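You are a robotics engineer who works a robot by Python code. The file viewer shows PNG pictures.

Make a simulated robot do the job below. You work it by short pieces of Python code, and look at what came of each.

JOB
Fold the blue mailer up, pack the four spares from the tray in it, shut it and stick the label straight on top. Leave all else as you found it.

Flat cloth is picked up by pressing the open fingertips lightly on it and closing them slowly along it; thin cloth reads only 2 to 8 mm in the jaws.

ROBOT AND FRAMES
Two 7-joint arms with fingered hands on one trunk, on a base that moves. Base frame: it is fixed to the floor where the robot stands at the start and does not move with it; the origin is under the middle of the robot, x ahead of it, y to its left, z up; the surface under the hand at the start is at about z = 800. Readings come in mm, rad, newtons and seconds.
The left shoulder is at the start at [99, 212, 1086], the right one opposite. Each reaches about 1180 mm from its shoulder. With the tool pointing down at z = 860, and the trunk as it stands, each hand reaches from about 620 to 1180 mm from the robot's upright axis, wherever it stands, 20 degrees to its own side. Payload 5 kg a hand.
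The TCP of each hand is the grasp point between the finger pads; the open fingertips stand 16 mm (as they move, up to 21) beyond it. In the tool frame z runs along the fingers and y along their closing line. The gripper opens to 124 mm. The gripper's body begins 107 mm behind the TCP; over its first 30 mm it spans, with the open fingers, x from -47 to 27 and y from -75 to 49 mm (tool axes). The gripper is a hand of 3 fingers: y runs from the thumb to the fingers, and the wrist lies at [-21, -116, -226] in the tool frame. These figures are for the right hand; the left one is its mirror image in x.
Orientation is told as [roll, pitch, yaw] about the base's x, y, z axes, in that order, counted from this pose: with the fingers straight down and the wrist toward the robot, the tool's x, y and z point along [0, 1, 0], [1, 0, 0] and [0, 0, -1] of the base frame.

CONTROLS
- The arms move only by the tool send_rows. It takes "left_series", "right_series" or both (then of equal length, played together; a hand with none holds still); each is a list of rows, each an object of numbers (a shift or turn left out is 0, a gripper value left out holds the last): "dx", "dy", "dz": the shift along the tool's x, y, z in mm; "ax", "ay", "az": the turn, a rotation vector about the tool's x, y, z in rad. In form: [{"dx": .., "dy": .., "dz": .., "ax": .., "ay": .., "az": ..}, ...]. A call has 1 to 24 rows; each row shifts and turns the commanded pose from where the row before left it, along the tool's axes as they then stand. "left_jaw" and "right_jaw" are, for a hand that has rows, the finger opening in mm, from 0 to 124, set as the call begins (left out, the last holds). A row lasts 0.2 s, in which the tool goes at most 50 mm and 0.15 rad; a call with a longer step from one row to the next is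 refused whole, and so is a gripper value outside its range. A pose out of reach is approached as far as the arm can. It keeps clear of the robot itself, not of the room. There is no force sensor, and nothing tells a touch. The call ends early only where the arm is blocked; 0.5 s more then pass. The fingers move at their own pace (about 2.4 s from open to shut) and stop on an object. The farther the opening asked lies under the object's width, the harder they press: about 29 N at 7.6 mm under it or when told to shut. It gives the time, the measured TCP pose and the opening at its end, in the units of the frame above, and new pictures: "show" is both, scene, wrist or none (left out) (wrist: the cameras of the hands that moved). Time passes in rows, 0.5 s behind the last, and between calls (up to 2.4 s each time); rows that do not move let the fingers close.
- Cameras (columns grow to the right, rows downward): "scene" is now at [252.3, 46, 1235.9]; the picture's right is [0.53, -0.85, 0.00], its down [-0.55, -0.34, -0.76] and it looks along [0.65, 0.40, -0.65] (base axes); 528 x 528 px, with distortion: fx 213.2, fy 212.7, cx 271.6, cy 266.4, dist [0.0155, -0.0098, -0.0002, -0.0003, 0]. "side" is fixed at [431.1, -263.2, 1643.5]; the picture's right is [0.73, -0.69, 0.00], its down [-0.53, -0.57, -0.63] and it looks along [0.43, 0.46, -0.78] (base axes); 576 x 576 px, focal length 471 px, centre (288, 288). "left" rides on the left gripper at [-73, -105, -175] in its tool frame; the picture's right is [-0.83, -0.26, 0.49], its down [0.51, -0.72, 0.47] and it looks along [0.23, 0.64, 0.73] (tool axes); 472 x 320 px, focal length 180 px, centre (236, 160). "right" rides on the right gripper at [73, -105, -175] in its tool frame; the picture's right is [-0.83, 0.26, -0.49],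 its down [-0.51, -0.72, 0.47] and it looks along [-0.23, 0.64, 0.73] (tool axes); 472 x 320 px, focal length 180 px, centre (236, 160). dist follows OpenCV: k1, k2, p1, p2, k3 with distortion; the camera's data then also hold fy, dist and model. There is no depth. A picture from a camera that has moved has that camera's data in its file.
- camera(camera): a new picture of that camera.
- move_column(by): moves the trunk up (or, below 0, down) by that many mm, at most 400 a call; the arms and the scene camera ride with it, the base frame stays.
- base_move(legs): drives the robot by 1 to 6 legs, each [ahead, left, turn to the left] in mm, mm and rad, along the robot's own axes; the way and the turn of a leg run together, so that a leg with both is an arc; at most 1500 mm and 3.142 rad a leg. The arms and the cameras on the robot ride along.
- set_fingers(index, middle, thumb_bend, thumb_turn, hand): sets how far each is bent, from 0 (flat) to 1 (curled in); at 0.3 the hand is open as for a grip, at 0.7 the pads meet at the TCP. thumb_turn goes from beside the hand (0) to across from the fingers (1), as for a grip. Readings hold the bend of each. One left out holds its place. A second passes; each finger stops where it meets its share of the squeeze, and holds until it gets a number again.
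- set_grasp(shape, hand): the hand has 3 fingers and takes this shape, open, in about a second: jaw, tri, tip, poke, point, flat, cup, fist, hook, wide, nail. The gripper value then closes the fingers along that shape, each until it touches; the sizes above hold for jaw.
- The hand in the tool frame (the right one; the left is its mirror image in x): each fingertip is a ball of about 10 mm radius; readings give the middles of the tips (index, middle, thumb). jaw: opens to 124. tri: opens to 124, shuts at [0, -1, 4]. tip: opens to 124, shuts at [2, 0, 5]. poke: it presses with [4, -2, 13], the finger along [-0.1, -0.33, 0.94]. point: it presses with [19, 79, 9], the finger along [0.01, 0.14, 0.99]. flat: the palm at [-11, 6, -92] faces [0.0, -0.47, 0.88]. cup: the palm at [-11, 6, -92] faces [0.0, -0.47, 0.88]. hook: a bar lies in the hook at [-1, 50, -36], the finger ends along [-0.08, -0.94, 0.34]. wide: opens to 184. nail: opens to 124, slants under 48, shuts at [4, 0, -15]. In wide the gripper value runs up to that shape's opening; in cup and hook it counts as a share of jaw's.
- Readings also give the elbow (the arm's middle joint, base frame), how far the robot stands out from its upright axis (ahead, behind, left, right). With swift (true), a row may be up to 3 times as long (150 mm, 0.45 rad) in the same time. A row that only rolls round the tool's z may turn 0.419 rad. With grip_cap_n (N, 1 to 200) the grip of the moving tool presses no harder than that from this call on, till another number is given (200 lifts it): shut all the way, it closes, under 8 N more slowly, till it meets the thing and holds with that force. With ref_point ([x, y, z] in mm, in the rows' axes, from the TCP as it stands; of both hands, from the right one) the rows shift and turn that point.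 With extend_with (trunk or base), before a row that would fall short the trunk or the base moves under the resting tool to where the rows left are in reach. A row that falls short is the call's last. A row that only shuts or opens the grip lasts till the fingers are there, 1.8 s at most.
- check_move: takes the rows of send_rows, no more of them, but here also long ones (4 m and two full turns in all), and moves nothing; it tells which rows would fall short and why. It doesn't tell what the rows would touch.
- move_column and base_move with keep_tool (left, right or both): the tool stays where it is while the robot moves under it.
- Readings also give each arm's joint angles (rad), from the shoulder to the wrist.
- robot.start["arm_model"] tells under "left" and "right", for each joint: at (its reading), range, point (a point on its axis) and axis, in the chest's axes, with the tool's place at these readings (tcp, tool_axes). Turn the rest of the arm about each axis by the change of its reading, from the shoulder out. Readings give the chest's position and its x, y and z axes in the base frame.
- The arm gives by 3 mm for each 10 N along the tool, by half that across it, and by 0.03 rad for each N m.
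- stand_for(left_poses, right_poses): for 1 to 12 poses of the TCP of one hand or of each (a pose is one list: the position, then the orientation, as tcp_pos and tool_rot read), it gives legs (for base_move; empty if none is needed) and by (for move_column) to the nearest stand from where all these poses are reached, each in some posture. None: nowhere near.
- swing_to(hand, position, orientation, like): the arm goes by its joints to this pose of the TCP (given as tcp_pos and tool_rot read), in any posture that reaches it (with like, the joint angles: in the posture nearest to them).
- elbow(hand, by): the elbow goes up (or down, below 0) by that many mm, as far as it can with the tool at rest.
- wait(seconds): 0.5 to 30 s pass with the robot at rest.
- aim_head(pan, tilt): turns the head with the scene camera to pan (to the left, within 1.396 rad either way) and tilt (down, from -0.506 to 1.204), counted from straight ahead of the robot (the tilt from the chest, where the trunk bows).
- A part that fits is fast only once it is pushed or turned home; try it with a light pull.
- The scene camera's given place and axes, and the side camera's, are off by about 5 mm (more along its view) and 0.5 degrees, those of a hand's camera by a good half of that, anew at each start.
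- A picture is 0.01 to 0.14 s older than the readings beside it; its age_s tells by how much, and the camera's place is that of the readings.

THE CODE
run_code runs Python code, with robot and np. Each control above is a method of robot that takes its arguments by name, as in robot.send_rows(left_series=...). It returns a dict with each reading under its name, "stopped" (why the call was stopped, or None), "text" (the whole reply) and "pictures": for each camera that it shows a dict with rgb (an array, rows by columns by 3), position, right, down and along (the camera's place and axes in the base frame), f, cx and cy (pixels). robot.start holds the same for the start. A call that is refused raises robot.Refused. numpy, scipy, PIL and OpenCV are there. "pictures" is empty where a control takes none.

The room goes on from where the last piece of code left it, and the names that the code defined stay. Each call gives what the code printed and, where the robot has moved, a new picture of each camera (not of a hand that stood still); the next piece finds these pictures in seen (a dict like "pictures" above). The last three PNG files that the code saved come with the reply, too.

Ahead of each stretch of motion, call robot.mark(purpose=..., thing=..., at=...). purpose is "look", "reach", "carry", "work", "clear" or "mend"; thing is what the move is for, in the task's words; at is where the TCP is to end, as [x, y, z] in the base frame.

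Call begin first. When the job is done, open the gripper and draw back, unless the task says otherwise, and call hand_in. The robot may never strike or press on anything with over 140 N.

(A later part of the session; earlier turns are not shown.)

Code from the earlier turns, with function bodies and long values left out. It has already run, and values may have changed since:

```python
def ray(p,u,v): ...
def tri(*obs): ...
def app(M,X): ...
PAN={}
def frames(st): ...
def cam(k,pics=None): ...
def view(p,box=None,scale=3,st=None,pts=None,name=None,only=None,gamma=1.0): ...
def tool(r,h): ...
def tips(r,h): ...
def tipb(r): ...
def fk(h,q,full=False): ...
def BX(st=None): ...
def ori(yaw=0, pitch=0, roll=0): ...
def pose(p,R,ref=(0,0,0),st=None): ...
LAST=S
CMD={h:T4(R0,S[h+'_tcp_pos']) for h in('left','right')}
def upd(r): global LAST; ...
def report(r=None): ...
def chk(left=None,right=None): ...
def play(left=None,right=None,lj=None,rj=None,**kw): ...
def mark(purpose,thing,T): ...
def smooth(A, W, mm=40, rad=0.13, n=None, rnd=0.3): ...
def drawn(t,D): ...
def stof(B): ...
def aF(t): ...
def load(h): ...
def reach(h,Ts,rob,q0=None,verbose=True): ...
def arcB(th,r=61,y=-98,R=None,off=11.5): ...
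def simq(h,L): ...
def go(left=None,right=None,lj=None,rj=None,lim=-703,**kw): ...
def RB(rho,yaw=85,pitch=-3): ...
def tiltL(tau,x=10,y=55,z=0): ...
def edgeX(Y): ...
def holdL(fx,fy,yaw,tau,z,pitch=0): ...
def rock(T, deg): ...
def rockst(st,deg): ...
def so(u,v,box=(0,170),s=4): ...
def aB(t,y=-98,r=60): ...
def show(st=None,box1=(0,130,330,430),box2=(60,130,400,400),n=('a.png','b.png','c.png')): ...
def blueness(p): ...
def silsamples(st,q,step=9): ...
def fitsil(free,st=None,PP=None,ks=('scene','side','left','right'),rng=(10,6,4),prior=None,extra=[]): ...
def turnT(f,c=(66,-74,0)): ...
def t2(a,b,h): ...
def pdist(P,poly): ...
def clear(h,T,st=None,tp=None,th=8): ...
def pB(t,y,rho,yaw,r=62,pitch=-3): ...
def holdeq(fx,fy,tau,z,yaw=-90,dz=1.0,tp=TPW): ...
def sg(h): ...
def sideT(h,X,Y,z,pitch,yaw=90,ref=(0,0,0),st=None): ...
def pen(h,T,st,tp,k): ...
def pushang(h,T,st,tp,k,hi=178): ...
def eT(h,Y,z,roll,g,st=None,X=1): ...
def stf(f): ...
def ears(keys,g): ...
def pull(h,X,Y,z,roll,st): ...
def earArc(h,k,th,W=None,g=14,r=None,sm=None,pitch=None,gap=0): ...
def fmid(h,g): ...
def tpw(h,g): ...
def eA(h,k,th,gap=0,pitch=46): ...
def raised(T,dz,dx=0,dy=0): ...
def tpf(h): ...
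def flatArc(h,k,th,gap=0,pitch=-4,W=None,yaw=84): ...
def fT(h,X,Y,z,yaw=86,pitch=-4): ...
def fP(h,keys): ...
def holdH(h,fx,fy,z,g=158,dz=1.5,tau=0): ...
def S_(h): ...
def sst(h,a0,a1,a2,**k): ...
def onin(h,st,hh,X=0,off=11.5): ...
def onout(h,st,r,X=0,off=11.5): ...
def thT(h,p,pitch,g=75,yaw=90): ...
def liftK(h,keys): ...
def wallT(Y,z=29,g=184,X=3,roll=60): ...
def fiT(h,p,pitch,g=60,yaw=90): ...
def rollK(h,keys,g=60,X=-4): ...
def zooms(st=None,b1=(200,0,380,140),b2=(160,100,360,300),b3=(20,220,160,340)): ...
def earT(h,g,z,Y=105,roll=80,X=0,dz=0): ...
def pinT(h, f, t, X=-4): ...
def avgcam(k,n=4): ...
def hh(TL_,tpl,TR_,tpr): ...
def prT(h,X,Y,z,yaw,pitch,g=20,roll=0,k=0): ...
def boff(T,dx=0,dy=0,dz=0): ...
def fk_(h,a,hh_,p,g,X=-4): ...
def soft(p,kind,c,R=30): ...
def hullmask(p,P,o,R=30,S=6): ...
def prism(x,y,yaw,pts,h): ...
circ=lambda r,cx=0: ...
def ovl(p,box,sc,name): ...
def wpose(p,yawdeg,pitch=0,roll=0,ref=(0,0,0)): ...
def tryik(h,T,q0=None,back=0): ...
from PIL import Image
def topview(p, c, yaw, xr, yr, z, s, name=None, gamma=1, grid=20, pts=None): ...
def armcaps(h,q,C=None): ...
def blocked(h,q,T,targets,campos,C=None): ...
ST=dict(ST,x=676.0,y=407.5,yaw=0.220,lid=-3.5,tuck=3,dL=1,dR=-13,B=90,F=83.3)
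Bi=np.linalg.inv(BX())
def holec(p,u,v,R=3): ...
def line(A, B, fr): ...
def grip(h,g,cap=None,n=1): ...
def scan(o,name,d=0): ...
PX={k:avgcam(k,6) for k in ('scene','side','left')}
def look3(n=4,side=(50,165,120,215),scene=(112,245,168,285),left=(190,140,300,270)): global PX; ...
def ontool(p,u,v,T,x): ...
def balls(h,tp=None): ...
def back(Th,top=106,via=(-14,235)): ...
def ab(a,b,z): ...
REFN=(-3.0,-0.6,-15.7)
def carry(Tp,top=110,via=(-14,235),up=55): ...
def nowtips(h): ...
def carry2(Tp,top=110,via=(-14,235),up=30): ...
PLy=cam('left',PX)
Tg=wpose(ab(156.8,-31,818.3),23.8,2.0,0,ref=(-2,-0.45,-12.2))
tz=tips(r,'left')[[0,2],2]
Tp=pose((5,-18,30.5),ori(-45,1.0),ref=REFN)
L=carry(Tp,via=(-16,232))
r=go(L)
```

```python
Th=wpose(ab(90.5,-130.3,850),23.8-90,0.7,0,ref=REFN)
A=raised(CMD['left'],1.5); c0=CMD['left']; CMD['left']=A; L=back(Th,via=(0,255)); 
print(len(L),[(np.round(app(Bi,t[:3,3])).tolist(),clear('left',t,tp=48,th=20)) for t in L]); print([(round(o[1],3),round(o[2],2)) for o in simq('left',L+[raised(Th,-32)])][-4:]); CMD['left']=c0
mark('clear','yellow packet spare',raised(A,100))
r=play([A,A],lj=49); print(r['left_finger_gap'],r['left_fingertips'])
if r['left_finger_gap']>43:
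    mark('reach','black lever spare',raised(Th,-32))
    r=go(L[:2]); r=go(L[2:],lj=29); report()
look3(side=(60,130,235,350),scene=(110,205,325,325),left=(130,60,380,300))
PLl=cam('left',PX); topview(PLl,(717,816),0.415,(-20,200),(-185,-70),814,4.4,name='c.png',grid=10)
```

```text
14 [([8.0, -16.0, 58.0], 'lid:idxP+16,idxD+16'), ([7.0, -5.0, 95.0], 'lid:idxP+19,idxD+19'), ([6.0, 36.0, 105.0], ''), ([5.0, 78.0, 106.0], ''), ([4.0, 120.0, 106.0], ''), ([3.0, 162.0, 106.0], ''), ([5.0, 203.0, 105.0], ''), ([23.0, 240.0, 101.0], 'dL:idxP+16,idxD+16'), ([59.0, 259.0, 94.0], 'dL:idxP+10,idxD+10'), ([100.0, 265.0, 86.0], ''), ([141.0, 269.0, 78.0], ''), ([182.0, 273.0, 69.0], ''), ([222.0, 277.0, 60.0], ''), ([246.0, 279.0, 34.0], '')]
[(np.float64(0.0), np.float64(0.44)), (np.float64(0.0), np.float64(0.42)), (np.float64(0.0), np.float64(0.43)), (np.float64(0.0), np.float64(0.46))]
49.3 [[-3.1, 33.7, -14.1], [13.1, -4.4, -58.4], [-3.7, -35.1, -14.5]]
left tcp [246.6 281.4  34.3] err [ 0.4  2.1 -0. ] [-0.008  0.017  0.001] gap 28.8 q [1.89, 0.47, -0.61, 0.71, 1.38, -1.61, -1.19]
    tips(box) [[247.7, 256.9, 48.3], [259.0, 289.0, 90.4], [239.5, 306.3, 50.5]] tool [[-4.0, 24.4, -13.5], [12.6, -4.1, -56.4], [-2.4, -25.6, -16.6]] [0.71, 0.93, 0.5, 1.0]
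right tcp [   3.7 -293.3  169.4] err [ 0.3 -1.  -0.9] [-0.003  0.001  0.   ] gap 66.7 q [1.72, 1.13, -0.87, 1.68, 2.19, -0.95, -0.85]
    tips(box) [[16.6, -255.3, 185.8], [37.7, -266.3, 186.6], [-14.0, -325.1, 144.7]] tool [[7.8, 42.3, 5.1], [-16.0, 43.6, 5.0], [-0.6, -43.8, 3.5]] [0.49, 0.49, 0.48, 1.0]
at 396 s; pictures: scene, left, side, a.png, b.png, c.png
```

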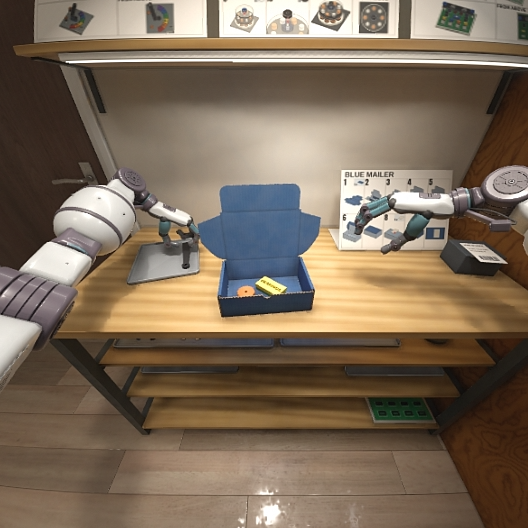

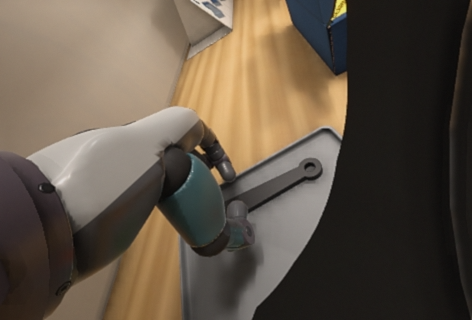

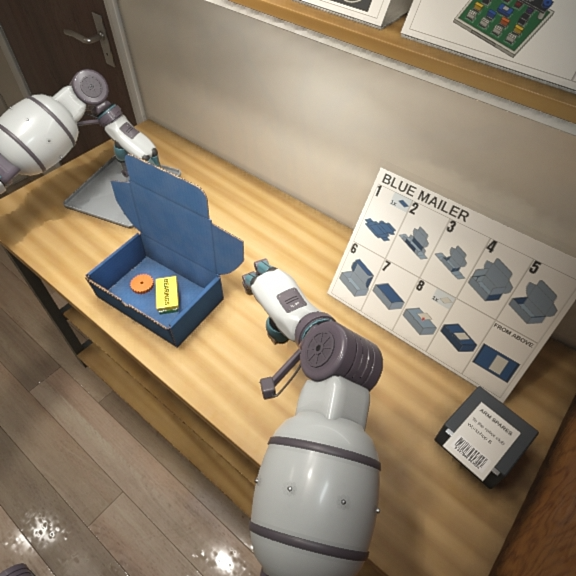

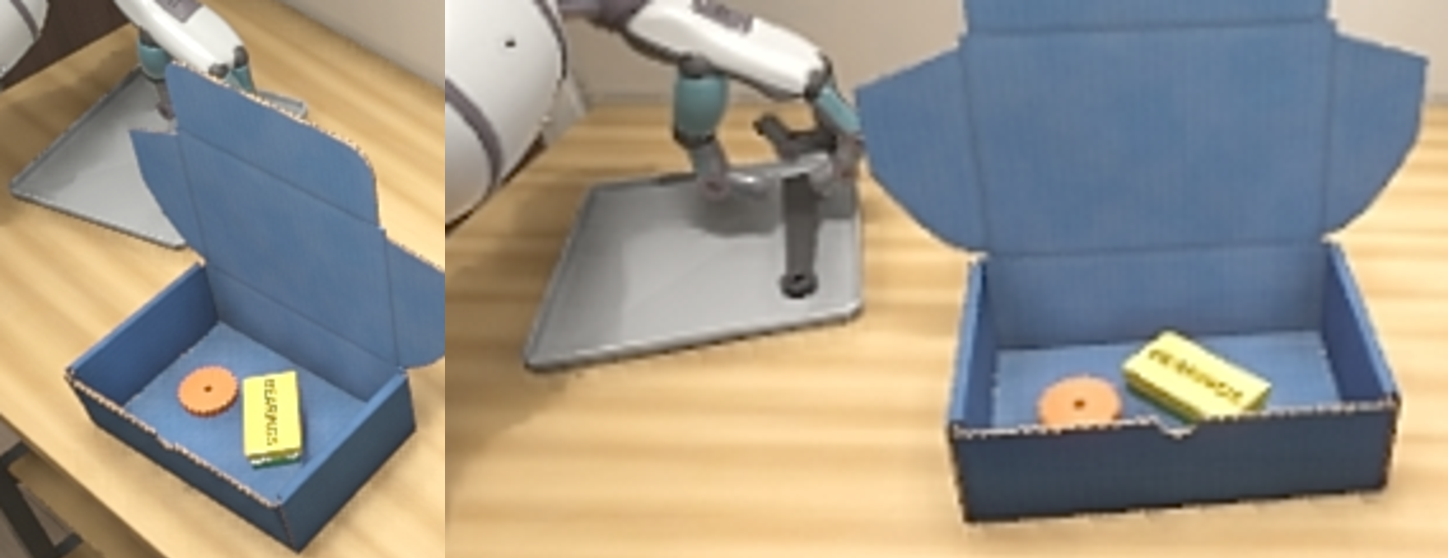

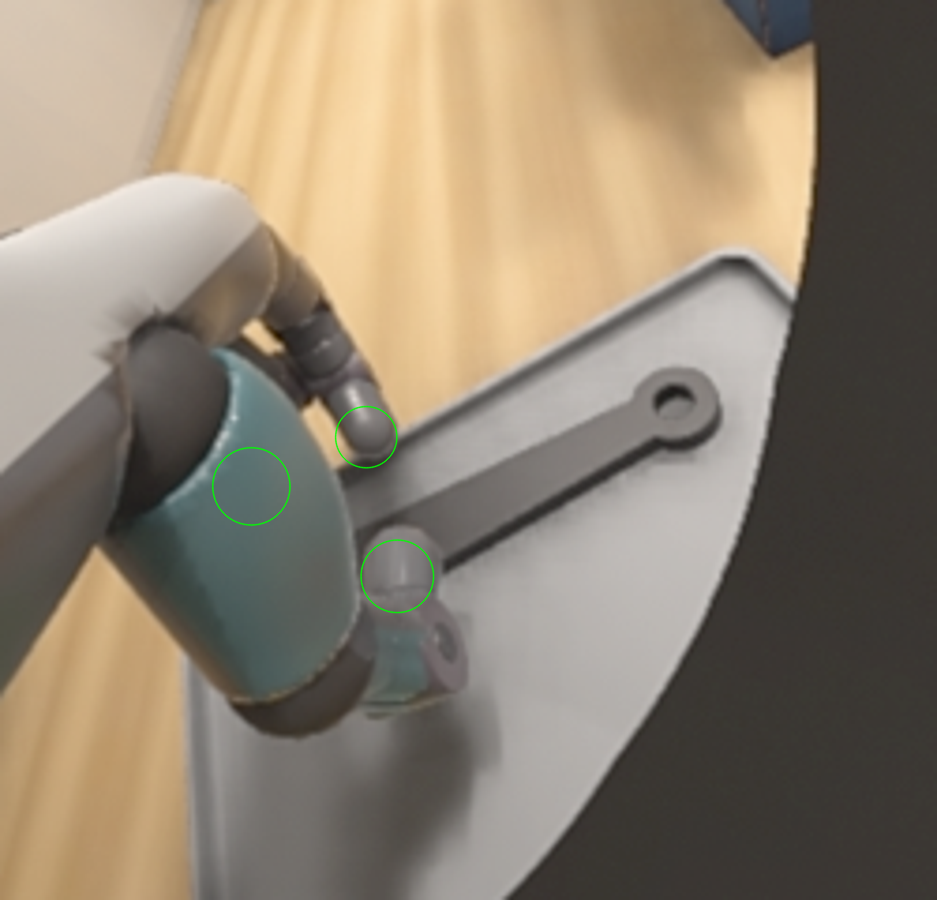

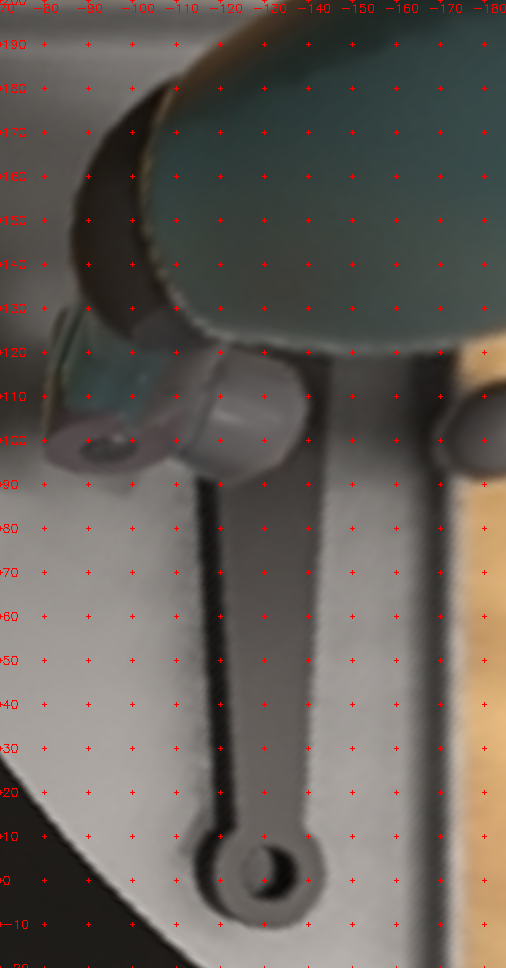

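```python
print([j['range'] for j in robot.start['arm_model']['left']['joints']] if 'joints' in robot.start['arm_model']['left'] else robot.start['arm_model']['left'].keys())
for ro in(0,6,12):
    Tg=wpose(ab(89,-131.8,817.6),23.8-90,1.5,ro,ref=(-3.2,-0.6,-15.0))
    L=line(CMD['left'],Tg,[.55,.87,1]); print(ro,np.round(simq('left',L)[-1][0],2)); chk(L)
def camgap(h,q):
    T,P=fk(h,q,True)[:2]; c=app(T,[(73*(1 if h=='right' else -1),-105,-175)])[0]; a,b=P[3],P[5]; u=(b-a)/np.linalg.norm(b-a); t=(c-b)@u
    return round(t),round(np.linalg.norm(c-b-t*u))
print(camgap('left',np.array(LAST['left_joint angles'])),[camgap('left',simq('left',line(CMD['left'],wpose(ab(89,-131.8,817.6),23.8-90,1.5,ro,ref=(-3.2,-0.6,-15.0)),[.5,1]))[-1][0]) for ro in(0,6,12)])
```

```text
dict_keys(['at', 'range', 'point', 'axis', 'slides', 'tcp', 'tool_axes'])
0 [ 1.84  0.48 -0.62  0.74  1.4  -1.56 -1.21]
every row is in reach
left fingertips at the last pose, as now bent (base frame): [[861.0, 708.0, 817.0], [865.0, 743.0, 858.0], [842.0, 754.0, 818.0]]
6 [ 1.77  0.52 -0.6   0.89  1.38 -1.49 -1.19]
every row is in reach
left fingertips at the last pose, as now bent (base frame): [[861.0, 708.0, 817.0], [861.0, 741.0, 860.0], [842.0, 754.0, 818.0]]
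12 [ 1.72  0.56 -0.58  1.01  1.35 -1.42 -1.18]
every row is in reach
left fingertips at the last pose, as now bent (base frame): [[861.0, 708.0, 817.0], [857.0, 739.0, 861.0], [842.0, 754.0, 818.0]]
(-98, 45) [(-96, 49), (-92, 56), (-87, 63)]
at 396 s; pictures: scene, side
```

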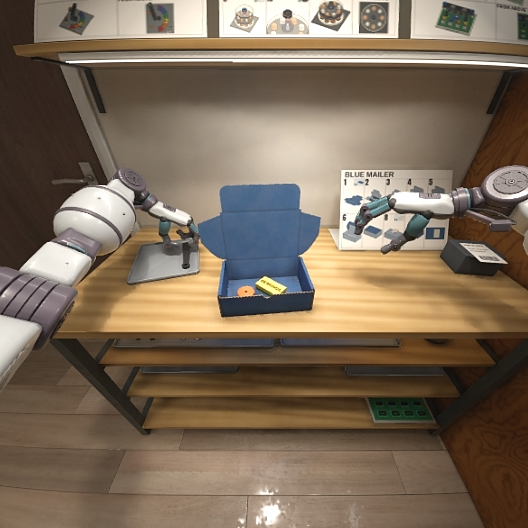

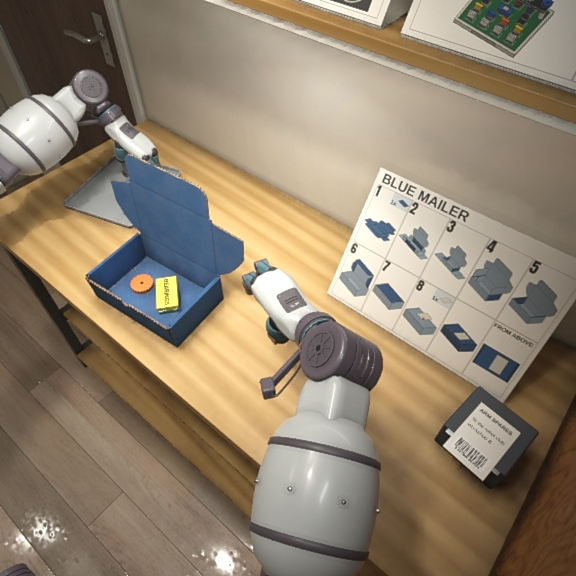

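```python
RFL=(-3.2,-0.6,-15.0)
Tg=wpose(ab(89,-131.6,817.8),23.8-90,1.5,10,ref=RFL)
r=play(line(CMD['left'],Tg,[.35,.68,.9,1])); print(r['left_finger_gap'],r['left_fingertips'],np.round(tips(r,'left'),1),np.round(np.array(r['left_tcp_pos'])-Tg[:3,3],1))
tz=tips(r,'left')[[0,2],2]
if tz.max()<821.5:
    r=play([Tg]*4,lj=0,grip_cap_n=9); g=r['left_finger_gap']; print(g,r['left_fingertips'],np.round(tips(r,'left'),1),np.round(np.array(r['left_tcp_pos'])-Tg[:3,3],1))
look3(side=(60,110,200,215),scene=(130,205,226,290),left=(170,110,350,270))
```

```text
28.8 [[-4.0, 24.4, -13.5], [12.6, -4.1, -56.4], [-2.4, -25.6, -16.6]] [[861.1 710.2 818. ]
 [857.4 741.  862.3]
 [841.9 756.4 820. ]] [-0.1  1.8  1.1]
19.1 [[-4.8, 19.3, -14.1], [12.8, -4.4, -68.4], [-3.0, -22.6, -15.9]] [[858.  714.4 818.6]
 [855.2 740.8 874.4]
 [842.4 753.4 819.5]] [-0.3  1.7  1.4]
at 399 s; pictures: scene, left, side, a.png, b.png
```

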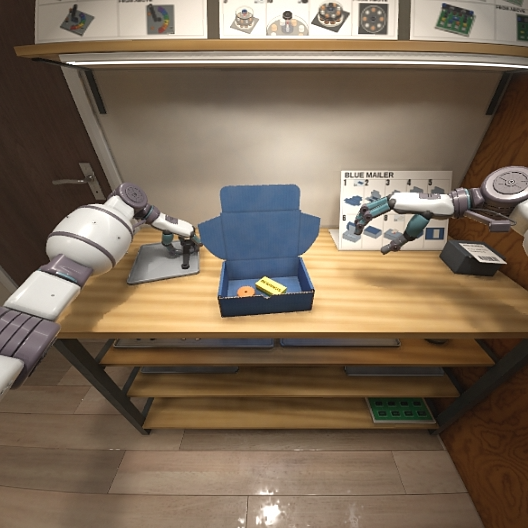

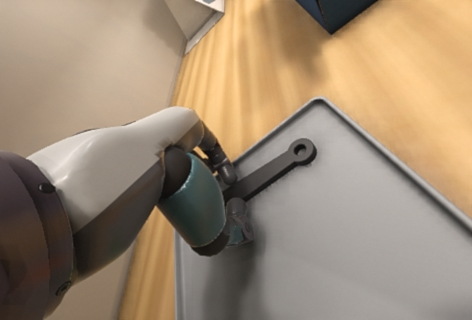

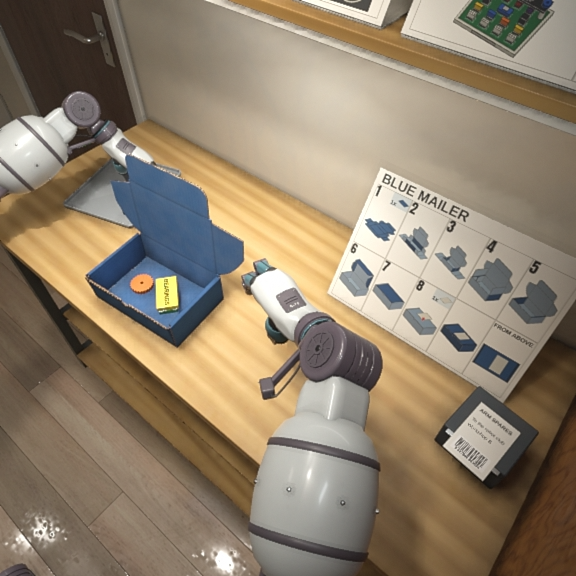

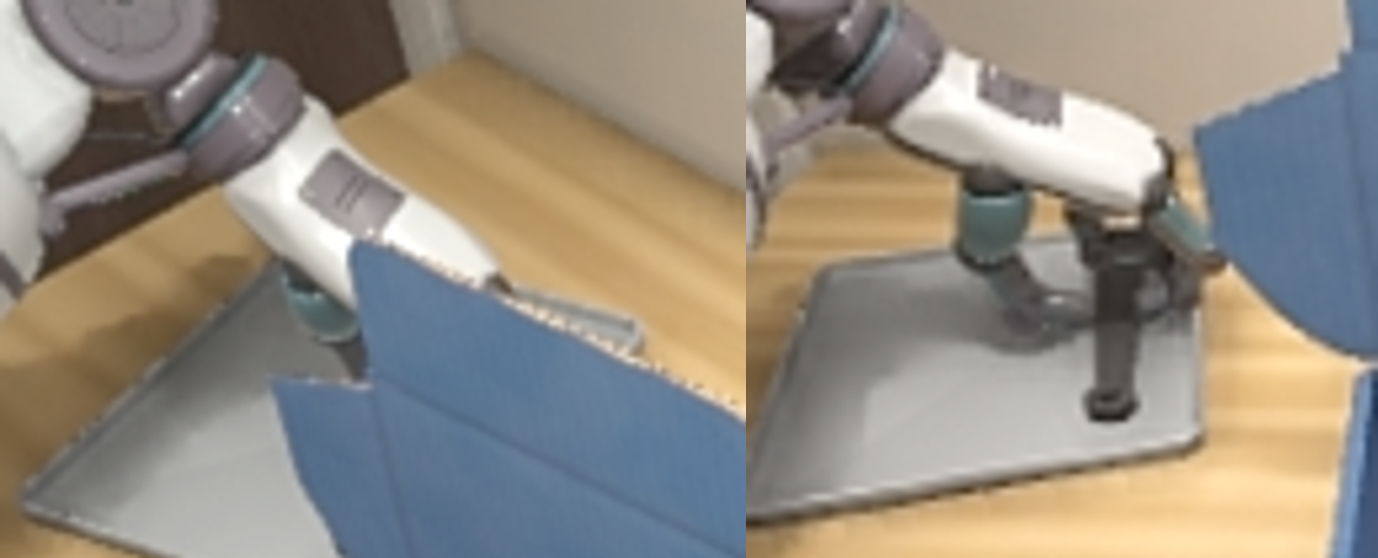

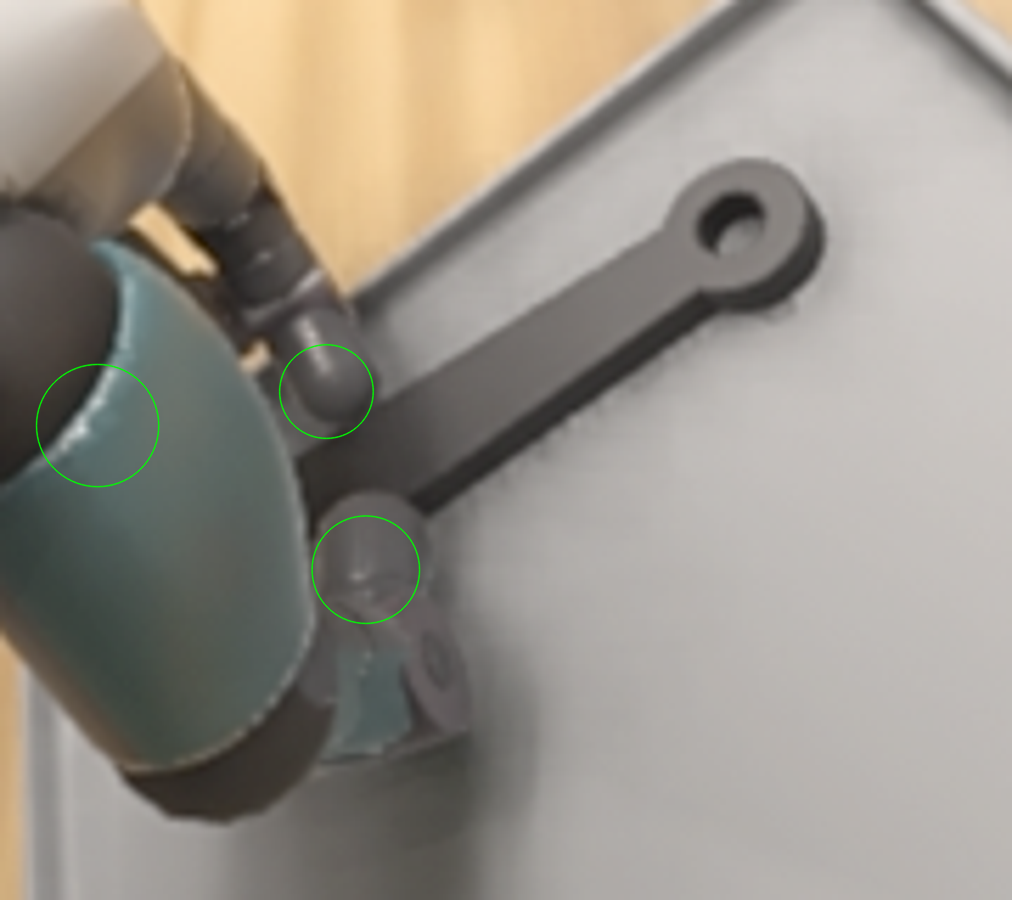

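```python
Tp=pose((3,-6,43.0),ori(-31,1.5,10),ref=RFL)
mark('carry','black lever spare',Tp)
A=CMD['left']; r=play([raised(A,6,-1),raised(A,15,-4),raised(A,28,-12)]); print(r['left_finger_gap'],r['left_fingertips'])
look3(side=(60,110,200,215),scene=(130,205,226,290),left=(170,110,350,270))
```

```text
17.8 [[-4.8, 19.3, -14.1], [12.8, -4.4, -68.4], [-3.4, -21.6, -17.0]]
at 401 s; pictures: scene, left, side, a.png, b.png
```

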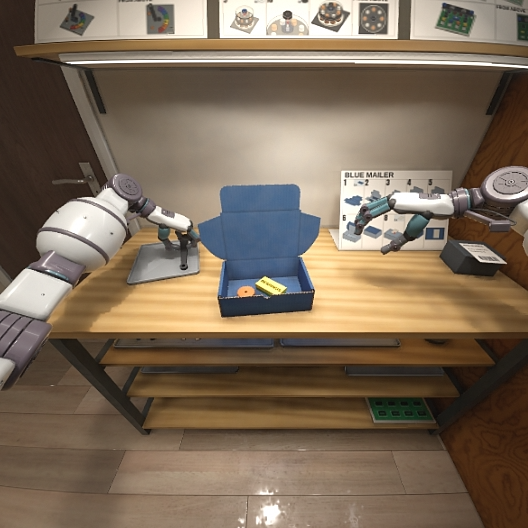

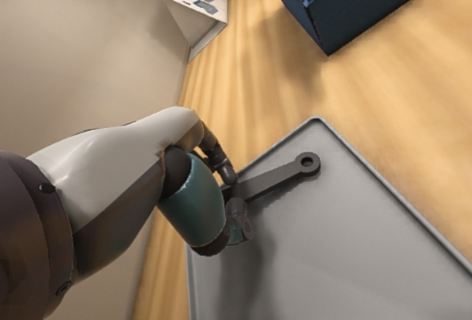

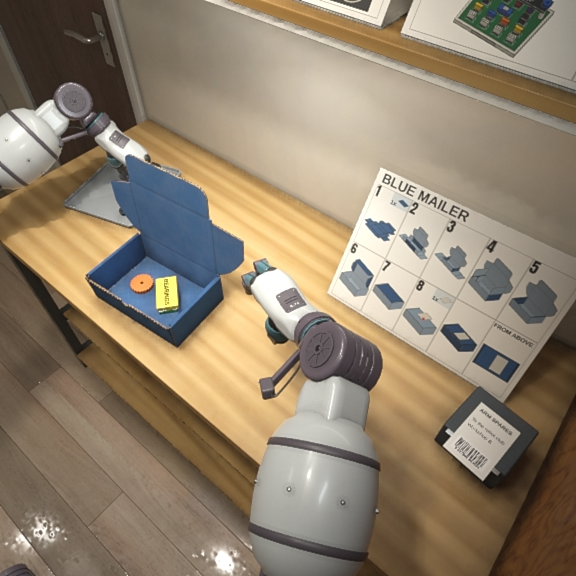

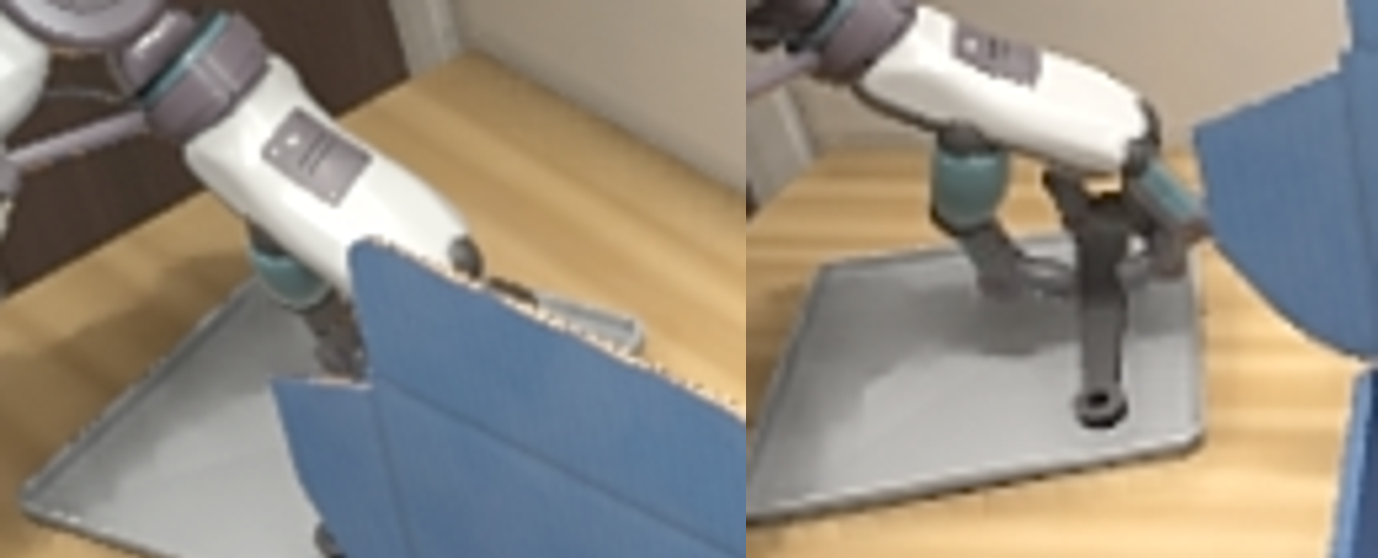

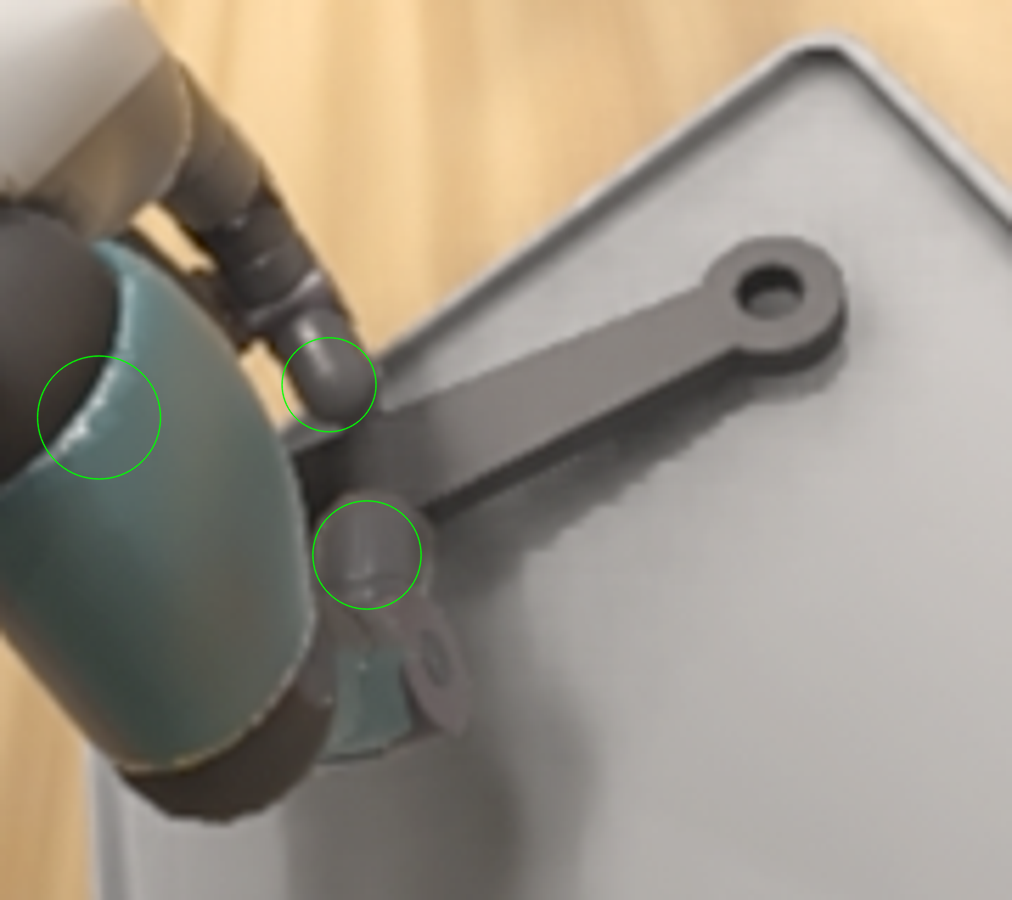

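```python
Tm=tool(LAST,'left'); Ti=np.linalg.inv(Tm); p=cam('left',PX); s=cam('scene',PX)
ul=(170+770/5.625,110+290/5.625); us=(130+(1100-746)/6.588,205+401/6.588)
X,res=tri((p,*ul),(s,*us)); print(X,res,app(Ti,X))
o=app(Ti,p['position']); d=Ti[:3,:3]@ray(p,*ul)
for z in(-15,-10,-5,0,5,10): x=o+d*(z-o[2])/d[2]; print(np.round(x,1),np.round(app(Tm,x),1))
print(np.round(app(Tm,(-4,-1,-15)),1))
```

```text
[762.59955716 699.8405206  816.47476974] [array([-0.6, -0.2]), array([-0.1,  0.1])] [-90.10837701  -3.97093066  -0.14607343]
[-88.9 -13.2 -15. ] [757.5 708.1 831.1]
[-89.4 -10.3 -10. ] [759.1 705.4 826.2]
[-89.9  -7.4  -5. ] [760.6 702.8 821.2]
[-90.4  -4.5   0. ] [762.2 700.2 816.3]
[-90.9  -1.6   5. ] [763.7 697.6 811.3]
[-91.4   1.3  10. ] [765.2 694.9 806.4]
[838.9 731.2 845.5]
at 401 s; pictures: none, as the robot has not moved
```

```python
A=CMD['left']; p0=app(A,RFL); pb=app(Bi,p0); print(pb)
W1=pose(pb+(-28,-2,45),ori(-72,1.5,8),ref=RFL); W2=pose(pb+(-75,-8,100),ori(-62,1.5,4),ref=RFL)
L=smooth(A,[W1,W2],mm=22); print(len(L),[clear('left',t,th=25) for t in L],[camgap('left',o[0]) for o in simq('left',L)])
r=go(L,grip_cap_n=12); print(r['left_finger_gap'],r['left_fingertips'])
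look3(side=(30,70,200,235),scene=(110,170,250,300),left=(170,110,350,290))
```

```text
[229.97151504 277.8460418   45.8       ]
6 ['', '', '', '', '', ''] [(-89, 61), (-87, 63), (-84, 67), (-81, 71), (-77, 75), (-72, 80)]
16.3 [[-5.8, 18.1, -14.4], [12.9, -3.5, -70.6], [-2.7, -21.8, -16.3]]
at 402 s; pictures: scene, left, side, a.png, b.png
```

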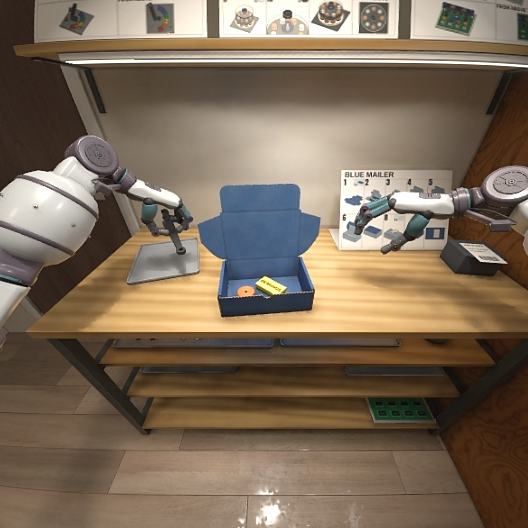

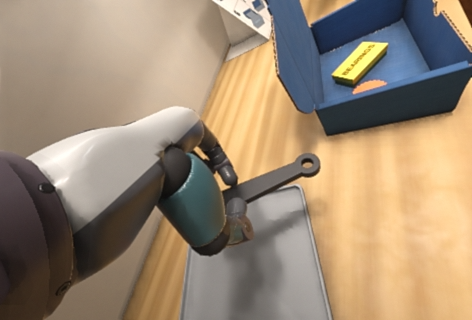

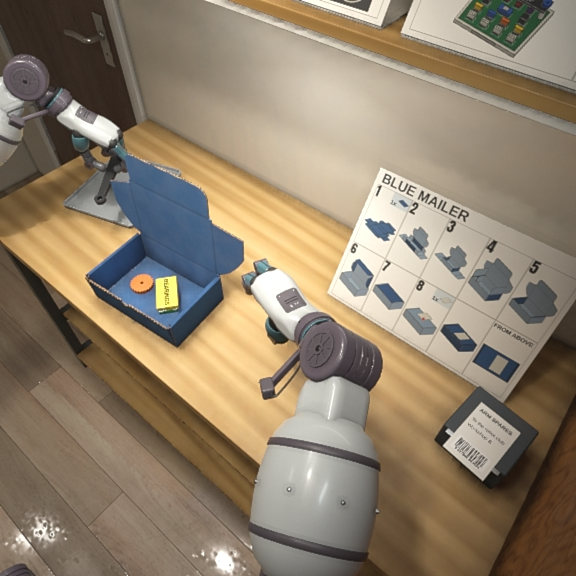

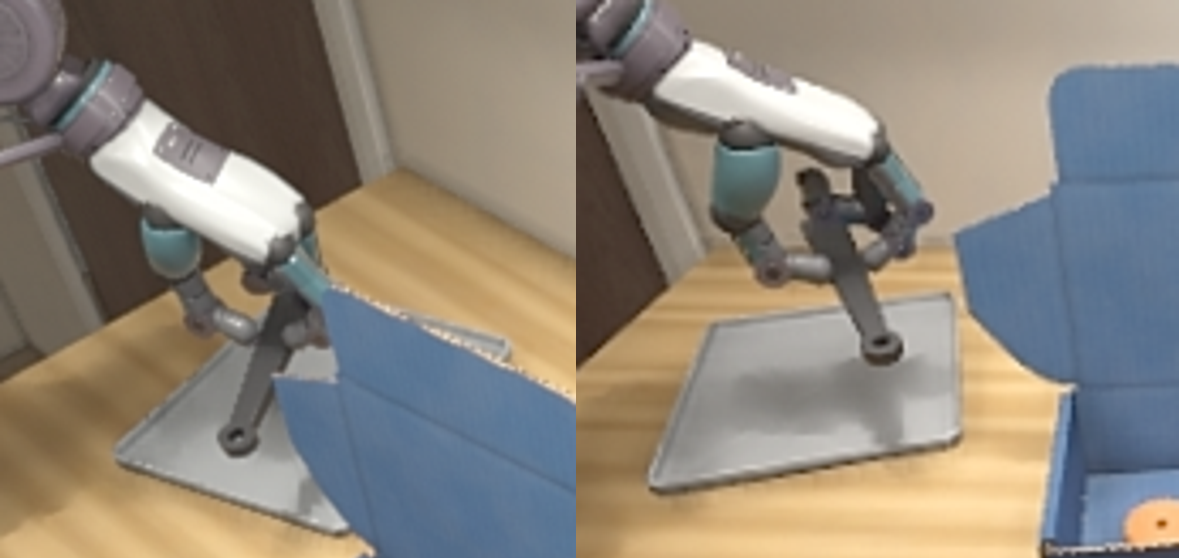

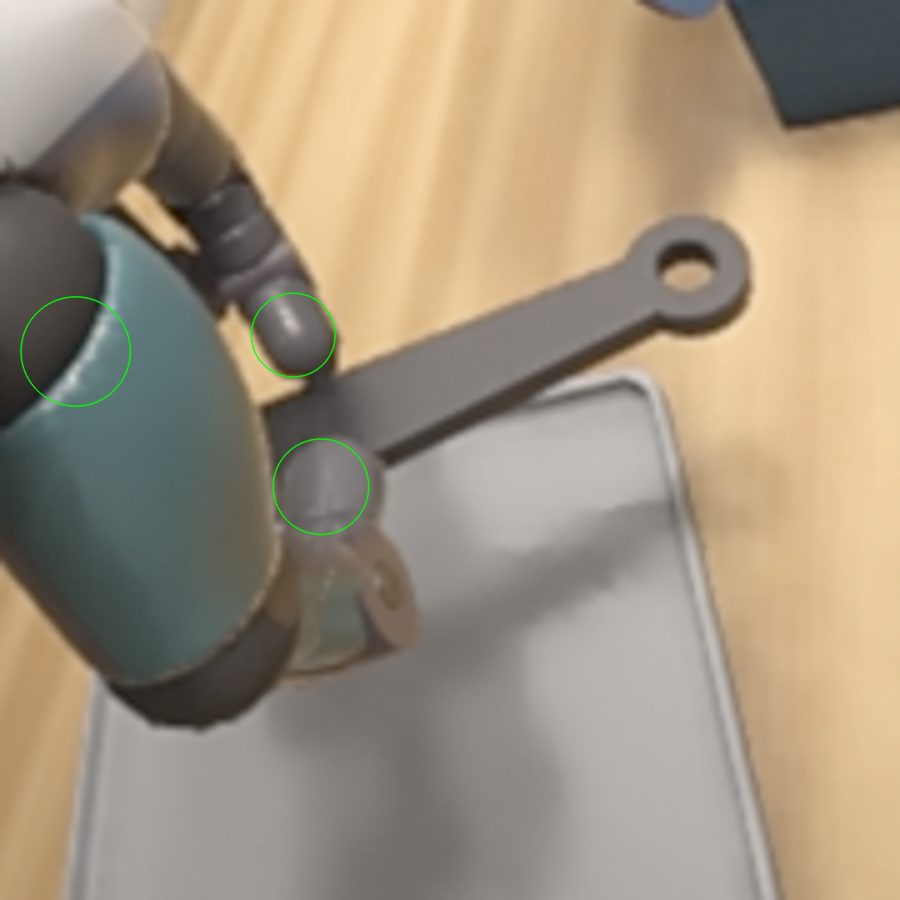

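```python
LEV=np.array([(-90,-5,6,13),(-50,-3,0,10),(30,0,-11,13),(60,-7,-15,10),(60,9,-15,10),(68,0,-16,8)],float)
def levclear(T,th=14):
    C=app(T,LEV[:,:3]); Fm=frames(ST); out=[]
    for k in PAN:
        if k=='base': continue
        d=pdist(app(np.linalg.inv(Fm[k]),C),PAN[k][3])-LEV[:,3]-1.5
        if d.min()<th: out.append('%s#%d%+d'%(k,d.argmin(),round(d.min())))
    return ' '.join(out)
Tp=pose((2,-5,43.5),ori(-32,1.5,-6),ref=RFL)
W1=pose((-5,235,135),ori(-42,1.5,-2),ref=RFL); W2=pose((-2,-4,128),ori(-32,1.5,-5),ref=RFL)
L=smooth(CMD['left'],[W1,W2,raised(Tp,18)],mm=36,rnd=0.25)+line(raised(Tp,18),Tp,[0.6,0.9,1])
for t in L: print(np.round(app(Bi@t,RFL)),clear('left',t,tp=28,th=14),'|',levclear(t))
print(np.round(app(Bi@Tp,LEV[:,:3])))
```

```text
[122. 263. 144.]  | 
[ 89. 255. 141.]  | 
[ 55. 248. 139.] dL:idxP+13,idxD+13 | 
[ 23. 239. 137.] dL:idxP+14,idxD+14 | 
[  1. 213. 135.]  | 
[ -4. 180. 133.]  | 
[ -4. 145. 132.]  | 
[ -3. 111. 131.]  | 
[ -3.  77. 130.]  | 
[ -3.  42. 129.]  | 
[ -2.   9. 123.]  | 
[-0. -4. 96.]  | 
[ 2. -5. 62.] lid:idxP+12,idxD+12 | 
[ 2. -5. 51.] B:idxP+12,idxD+12 lid:idxP+11,idxD+11 | 
[ 2. -5. 45.] B:idxP+11,idxD+11 lid:idxP+11,idxD+11 | 
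[ 2. -5. 44.] B:idxP+11,idxD+11 lid:idxP+11,idxD+11 | 
[[-48. -78.  32.]
 [-25. -45.  33.]
 [ 20.  22.  36.]
 [ 30.  52.  37.]
 [ 44.  43.  37.]
 [ 40.  55.  37.]]
at 402 s; pictures: none, as the robot has not moved
```

```python
mark('carry','black lever spare',Tp)
r=go(L); report()
look3(side=(75,215,235,350),scene=(195,215,325,325),left=(130,20,472,320))
```

```text
left tcp [ 4.4 -4.3 30.3] err [ 0.7 -0.1  2. ] [0.    0.007 0.004] gap 16.9 q [1.51, 0.5, -0.75, 1.95, 0.82, -1.51, 0.55]
    tips(box) [[17.3, -17.2, 45.6], [11.1, 14.9, 98.6], [-14.4, 5.4, 45.8]] tool [[-5.8, 18.1, -14.4], [12.4, -3.0, -70.1], [-3.4, -20.7, -15.6]] [0.73, 1.0, 0.5, 1.0]
right tcp [   3.3 -293.4  169.8] err [-0.2 -1.1 -0.5] [-0.003  0.001 -0.002] gap 66.7 q [1.72, 1.13, -0.87, 1.68, 2.19, -0.95, -0.85]
    tips(box) [[16.2, -255.5, 186.2], [37.4, -266.5, 187.0], [-14.5, -325.1, 145.1]] tool [[7.8, 42.3, 5.1], [-16.0, 43.6, 5.0], [-0.6, -43.8, 3.5]] [0.49, 0.49, 0.48, 1.0]
at 406 s; pictures: scene, left, side, a.png, b.png
```

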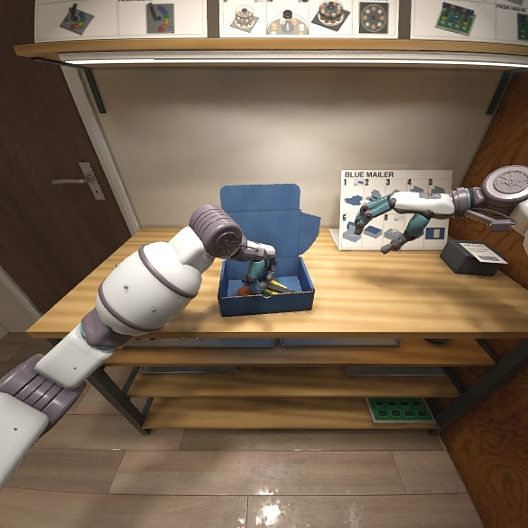

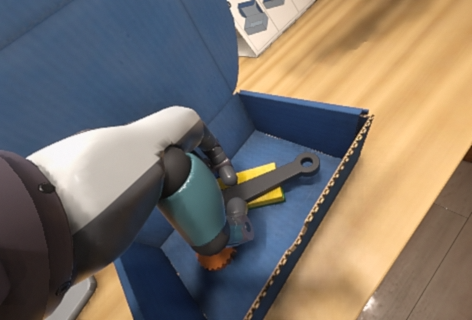

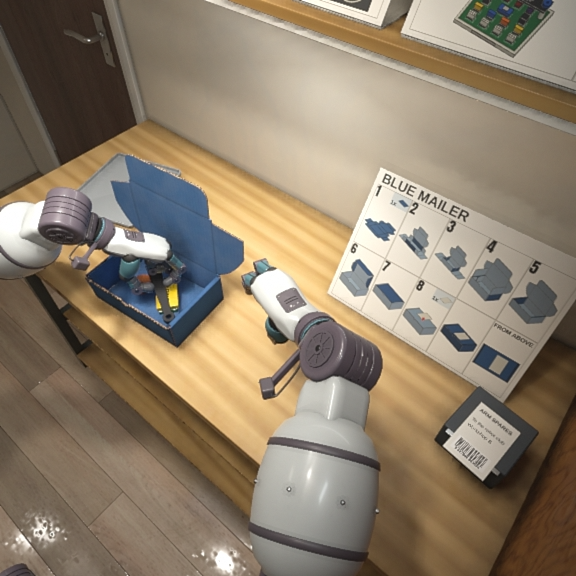

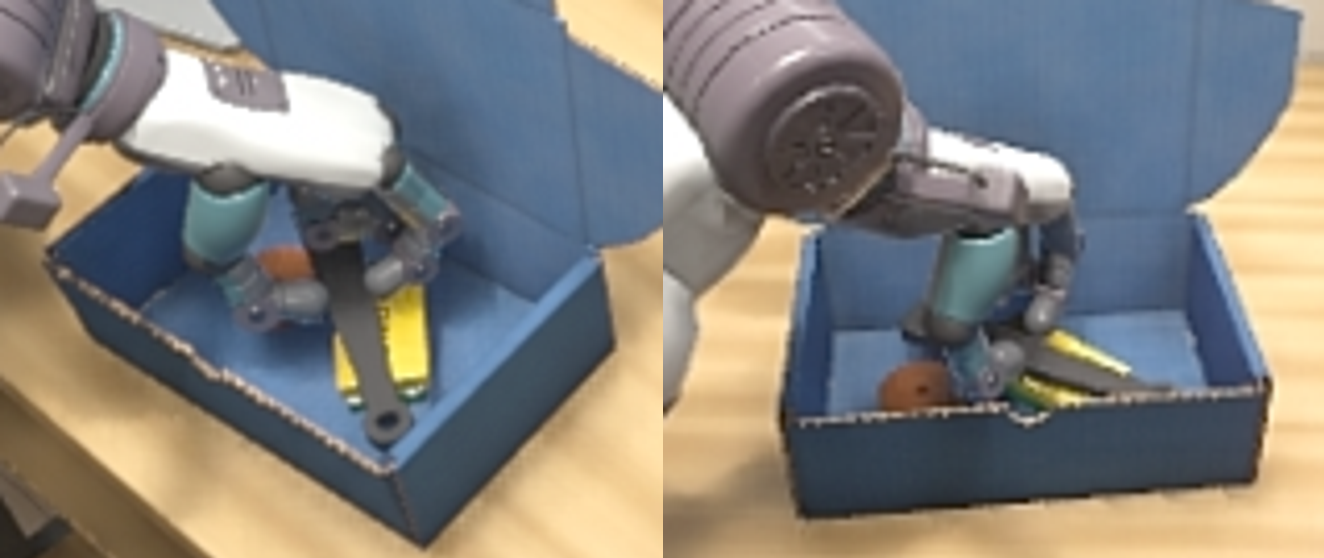

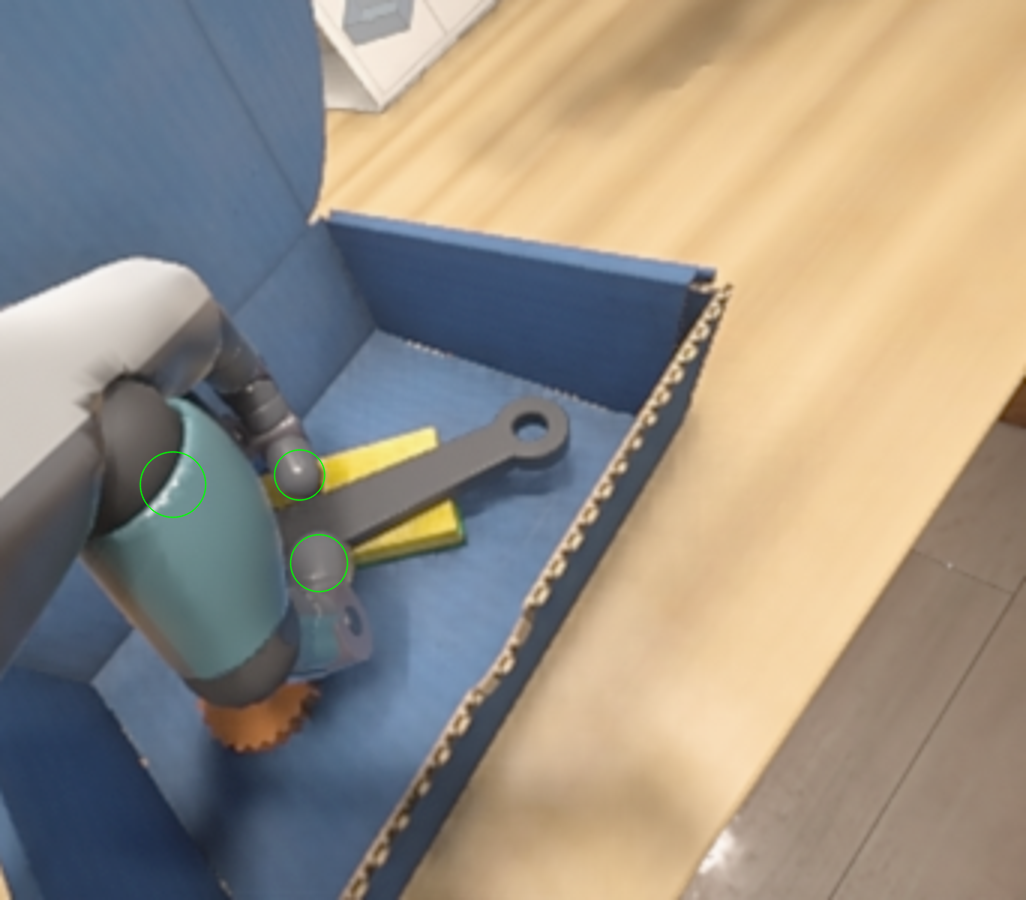

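```python
A=raised(CMD['left'],1.5)
T1=pose((-20,8,68),ori(-42,0,0))
mark('clear','black lever spare',T1)
r=play([A,A],lj=28); print(r['left_finger_gap'],r['left_fingertips'])
L=smooth(A,[raised(A,24),T1],mm=16); print([clear('left',t,tp=28,th=10) for t in L])
if r['left_finger_gap']>23:
    r=go(L,grip_cap_n=200)
    mark('reach','blue mailer floor, to hold it',app(BX(),(-28,14,18)))
    r=upd(robot.set_grasp(shape='poke',hand='left'))
    mark('reach','right dust flap of the blue mailer',app(BX(),(20,-170,165)))
    r=upd(robot.set_grasp(shape='flat',hand='right')); report()
PX={k:avgcam(k,4) for k in ('scene','side','left','right')}
view(cam('side',PX),(60,140,330,370),4,name='a.png',pts=tipb(LAST),gamma=0.8); view(cam('scene',PX),(195,160,425,325),5,name='b.png',pts=tipb(LAST),gamma=0.8)
a=view(cam('left',PX),None,2,pts=tipb(LAST),gamma=0.8); b=view(cam('right',PX),None,2,pts=tipb(LAST),gamma=0.8); Image.fromarray(np.vstack([a,b])).save('c.png')
```

```text
23.2 [[-4.9, 22.1, -13.6], [12.7, -3.8, -68.4], [-2.8, -24.1, -15.6]]
['', '', '', '']
left tcp [-19.    8.5  70.5] err [1.  0.5 2.5] [-0.002  0.006  0.006] gap 0.0 q [1.59, 0.53, -0.77, 2.0, 0.92, -1.58, 0.42]
    tips(box) [[-20.6, 4.6, 66.3], [-12.6, 20.9, 128.2], [-26.9, 3.9, 120.5]] tool [[-3.9, 1.4, 4.2], [13.2, -3.6, -57.8], [-8.9, -3.0, -49.9]] [0.71, 0.93, 1.0, 1.0]
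right tcp [   3.4 -293.4  169.9] err [-0.1 -1.1 -0.4] [-0.003  0.001 -0.002] gap 118.8 q [1.72, 1.13, -0.87, 1.68, 2.19, -0.95, -0.85]
    tips(box) [[34.2, -210.3, 247.6], [67.0, -213.3, 251.5], [-30.8, -239.7, 253.4]] tool [[15.0, 114.3, -24.5], [-14.9, 128.3, -21.0], [56.4, 66.7, -58.2]] [0.04, 0.02, 0.33, 0.08]
at 411 s; pictures: scene, right, left, side, a.png, b.png, c.png
```

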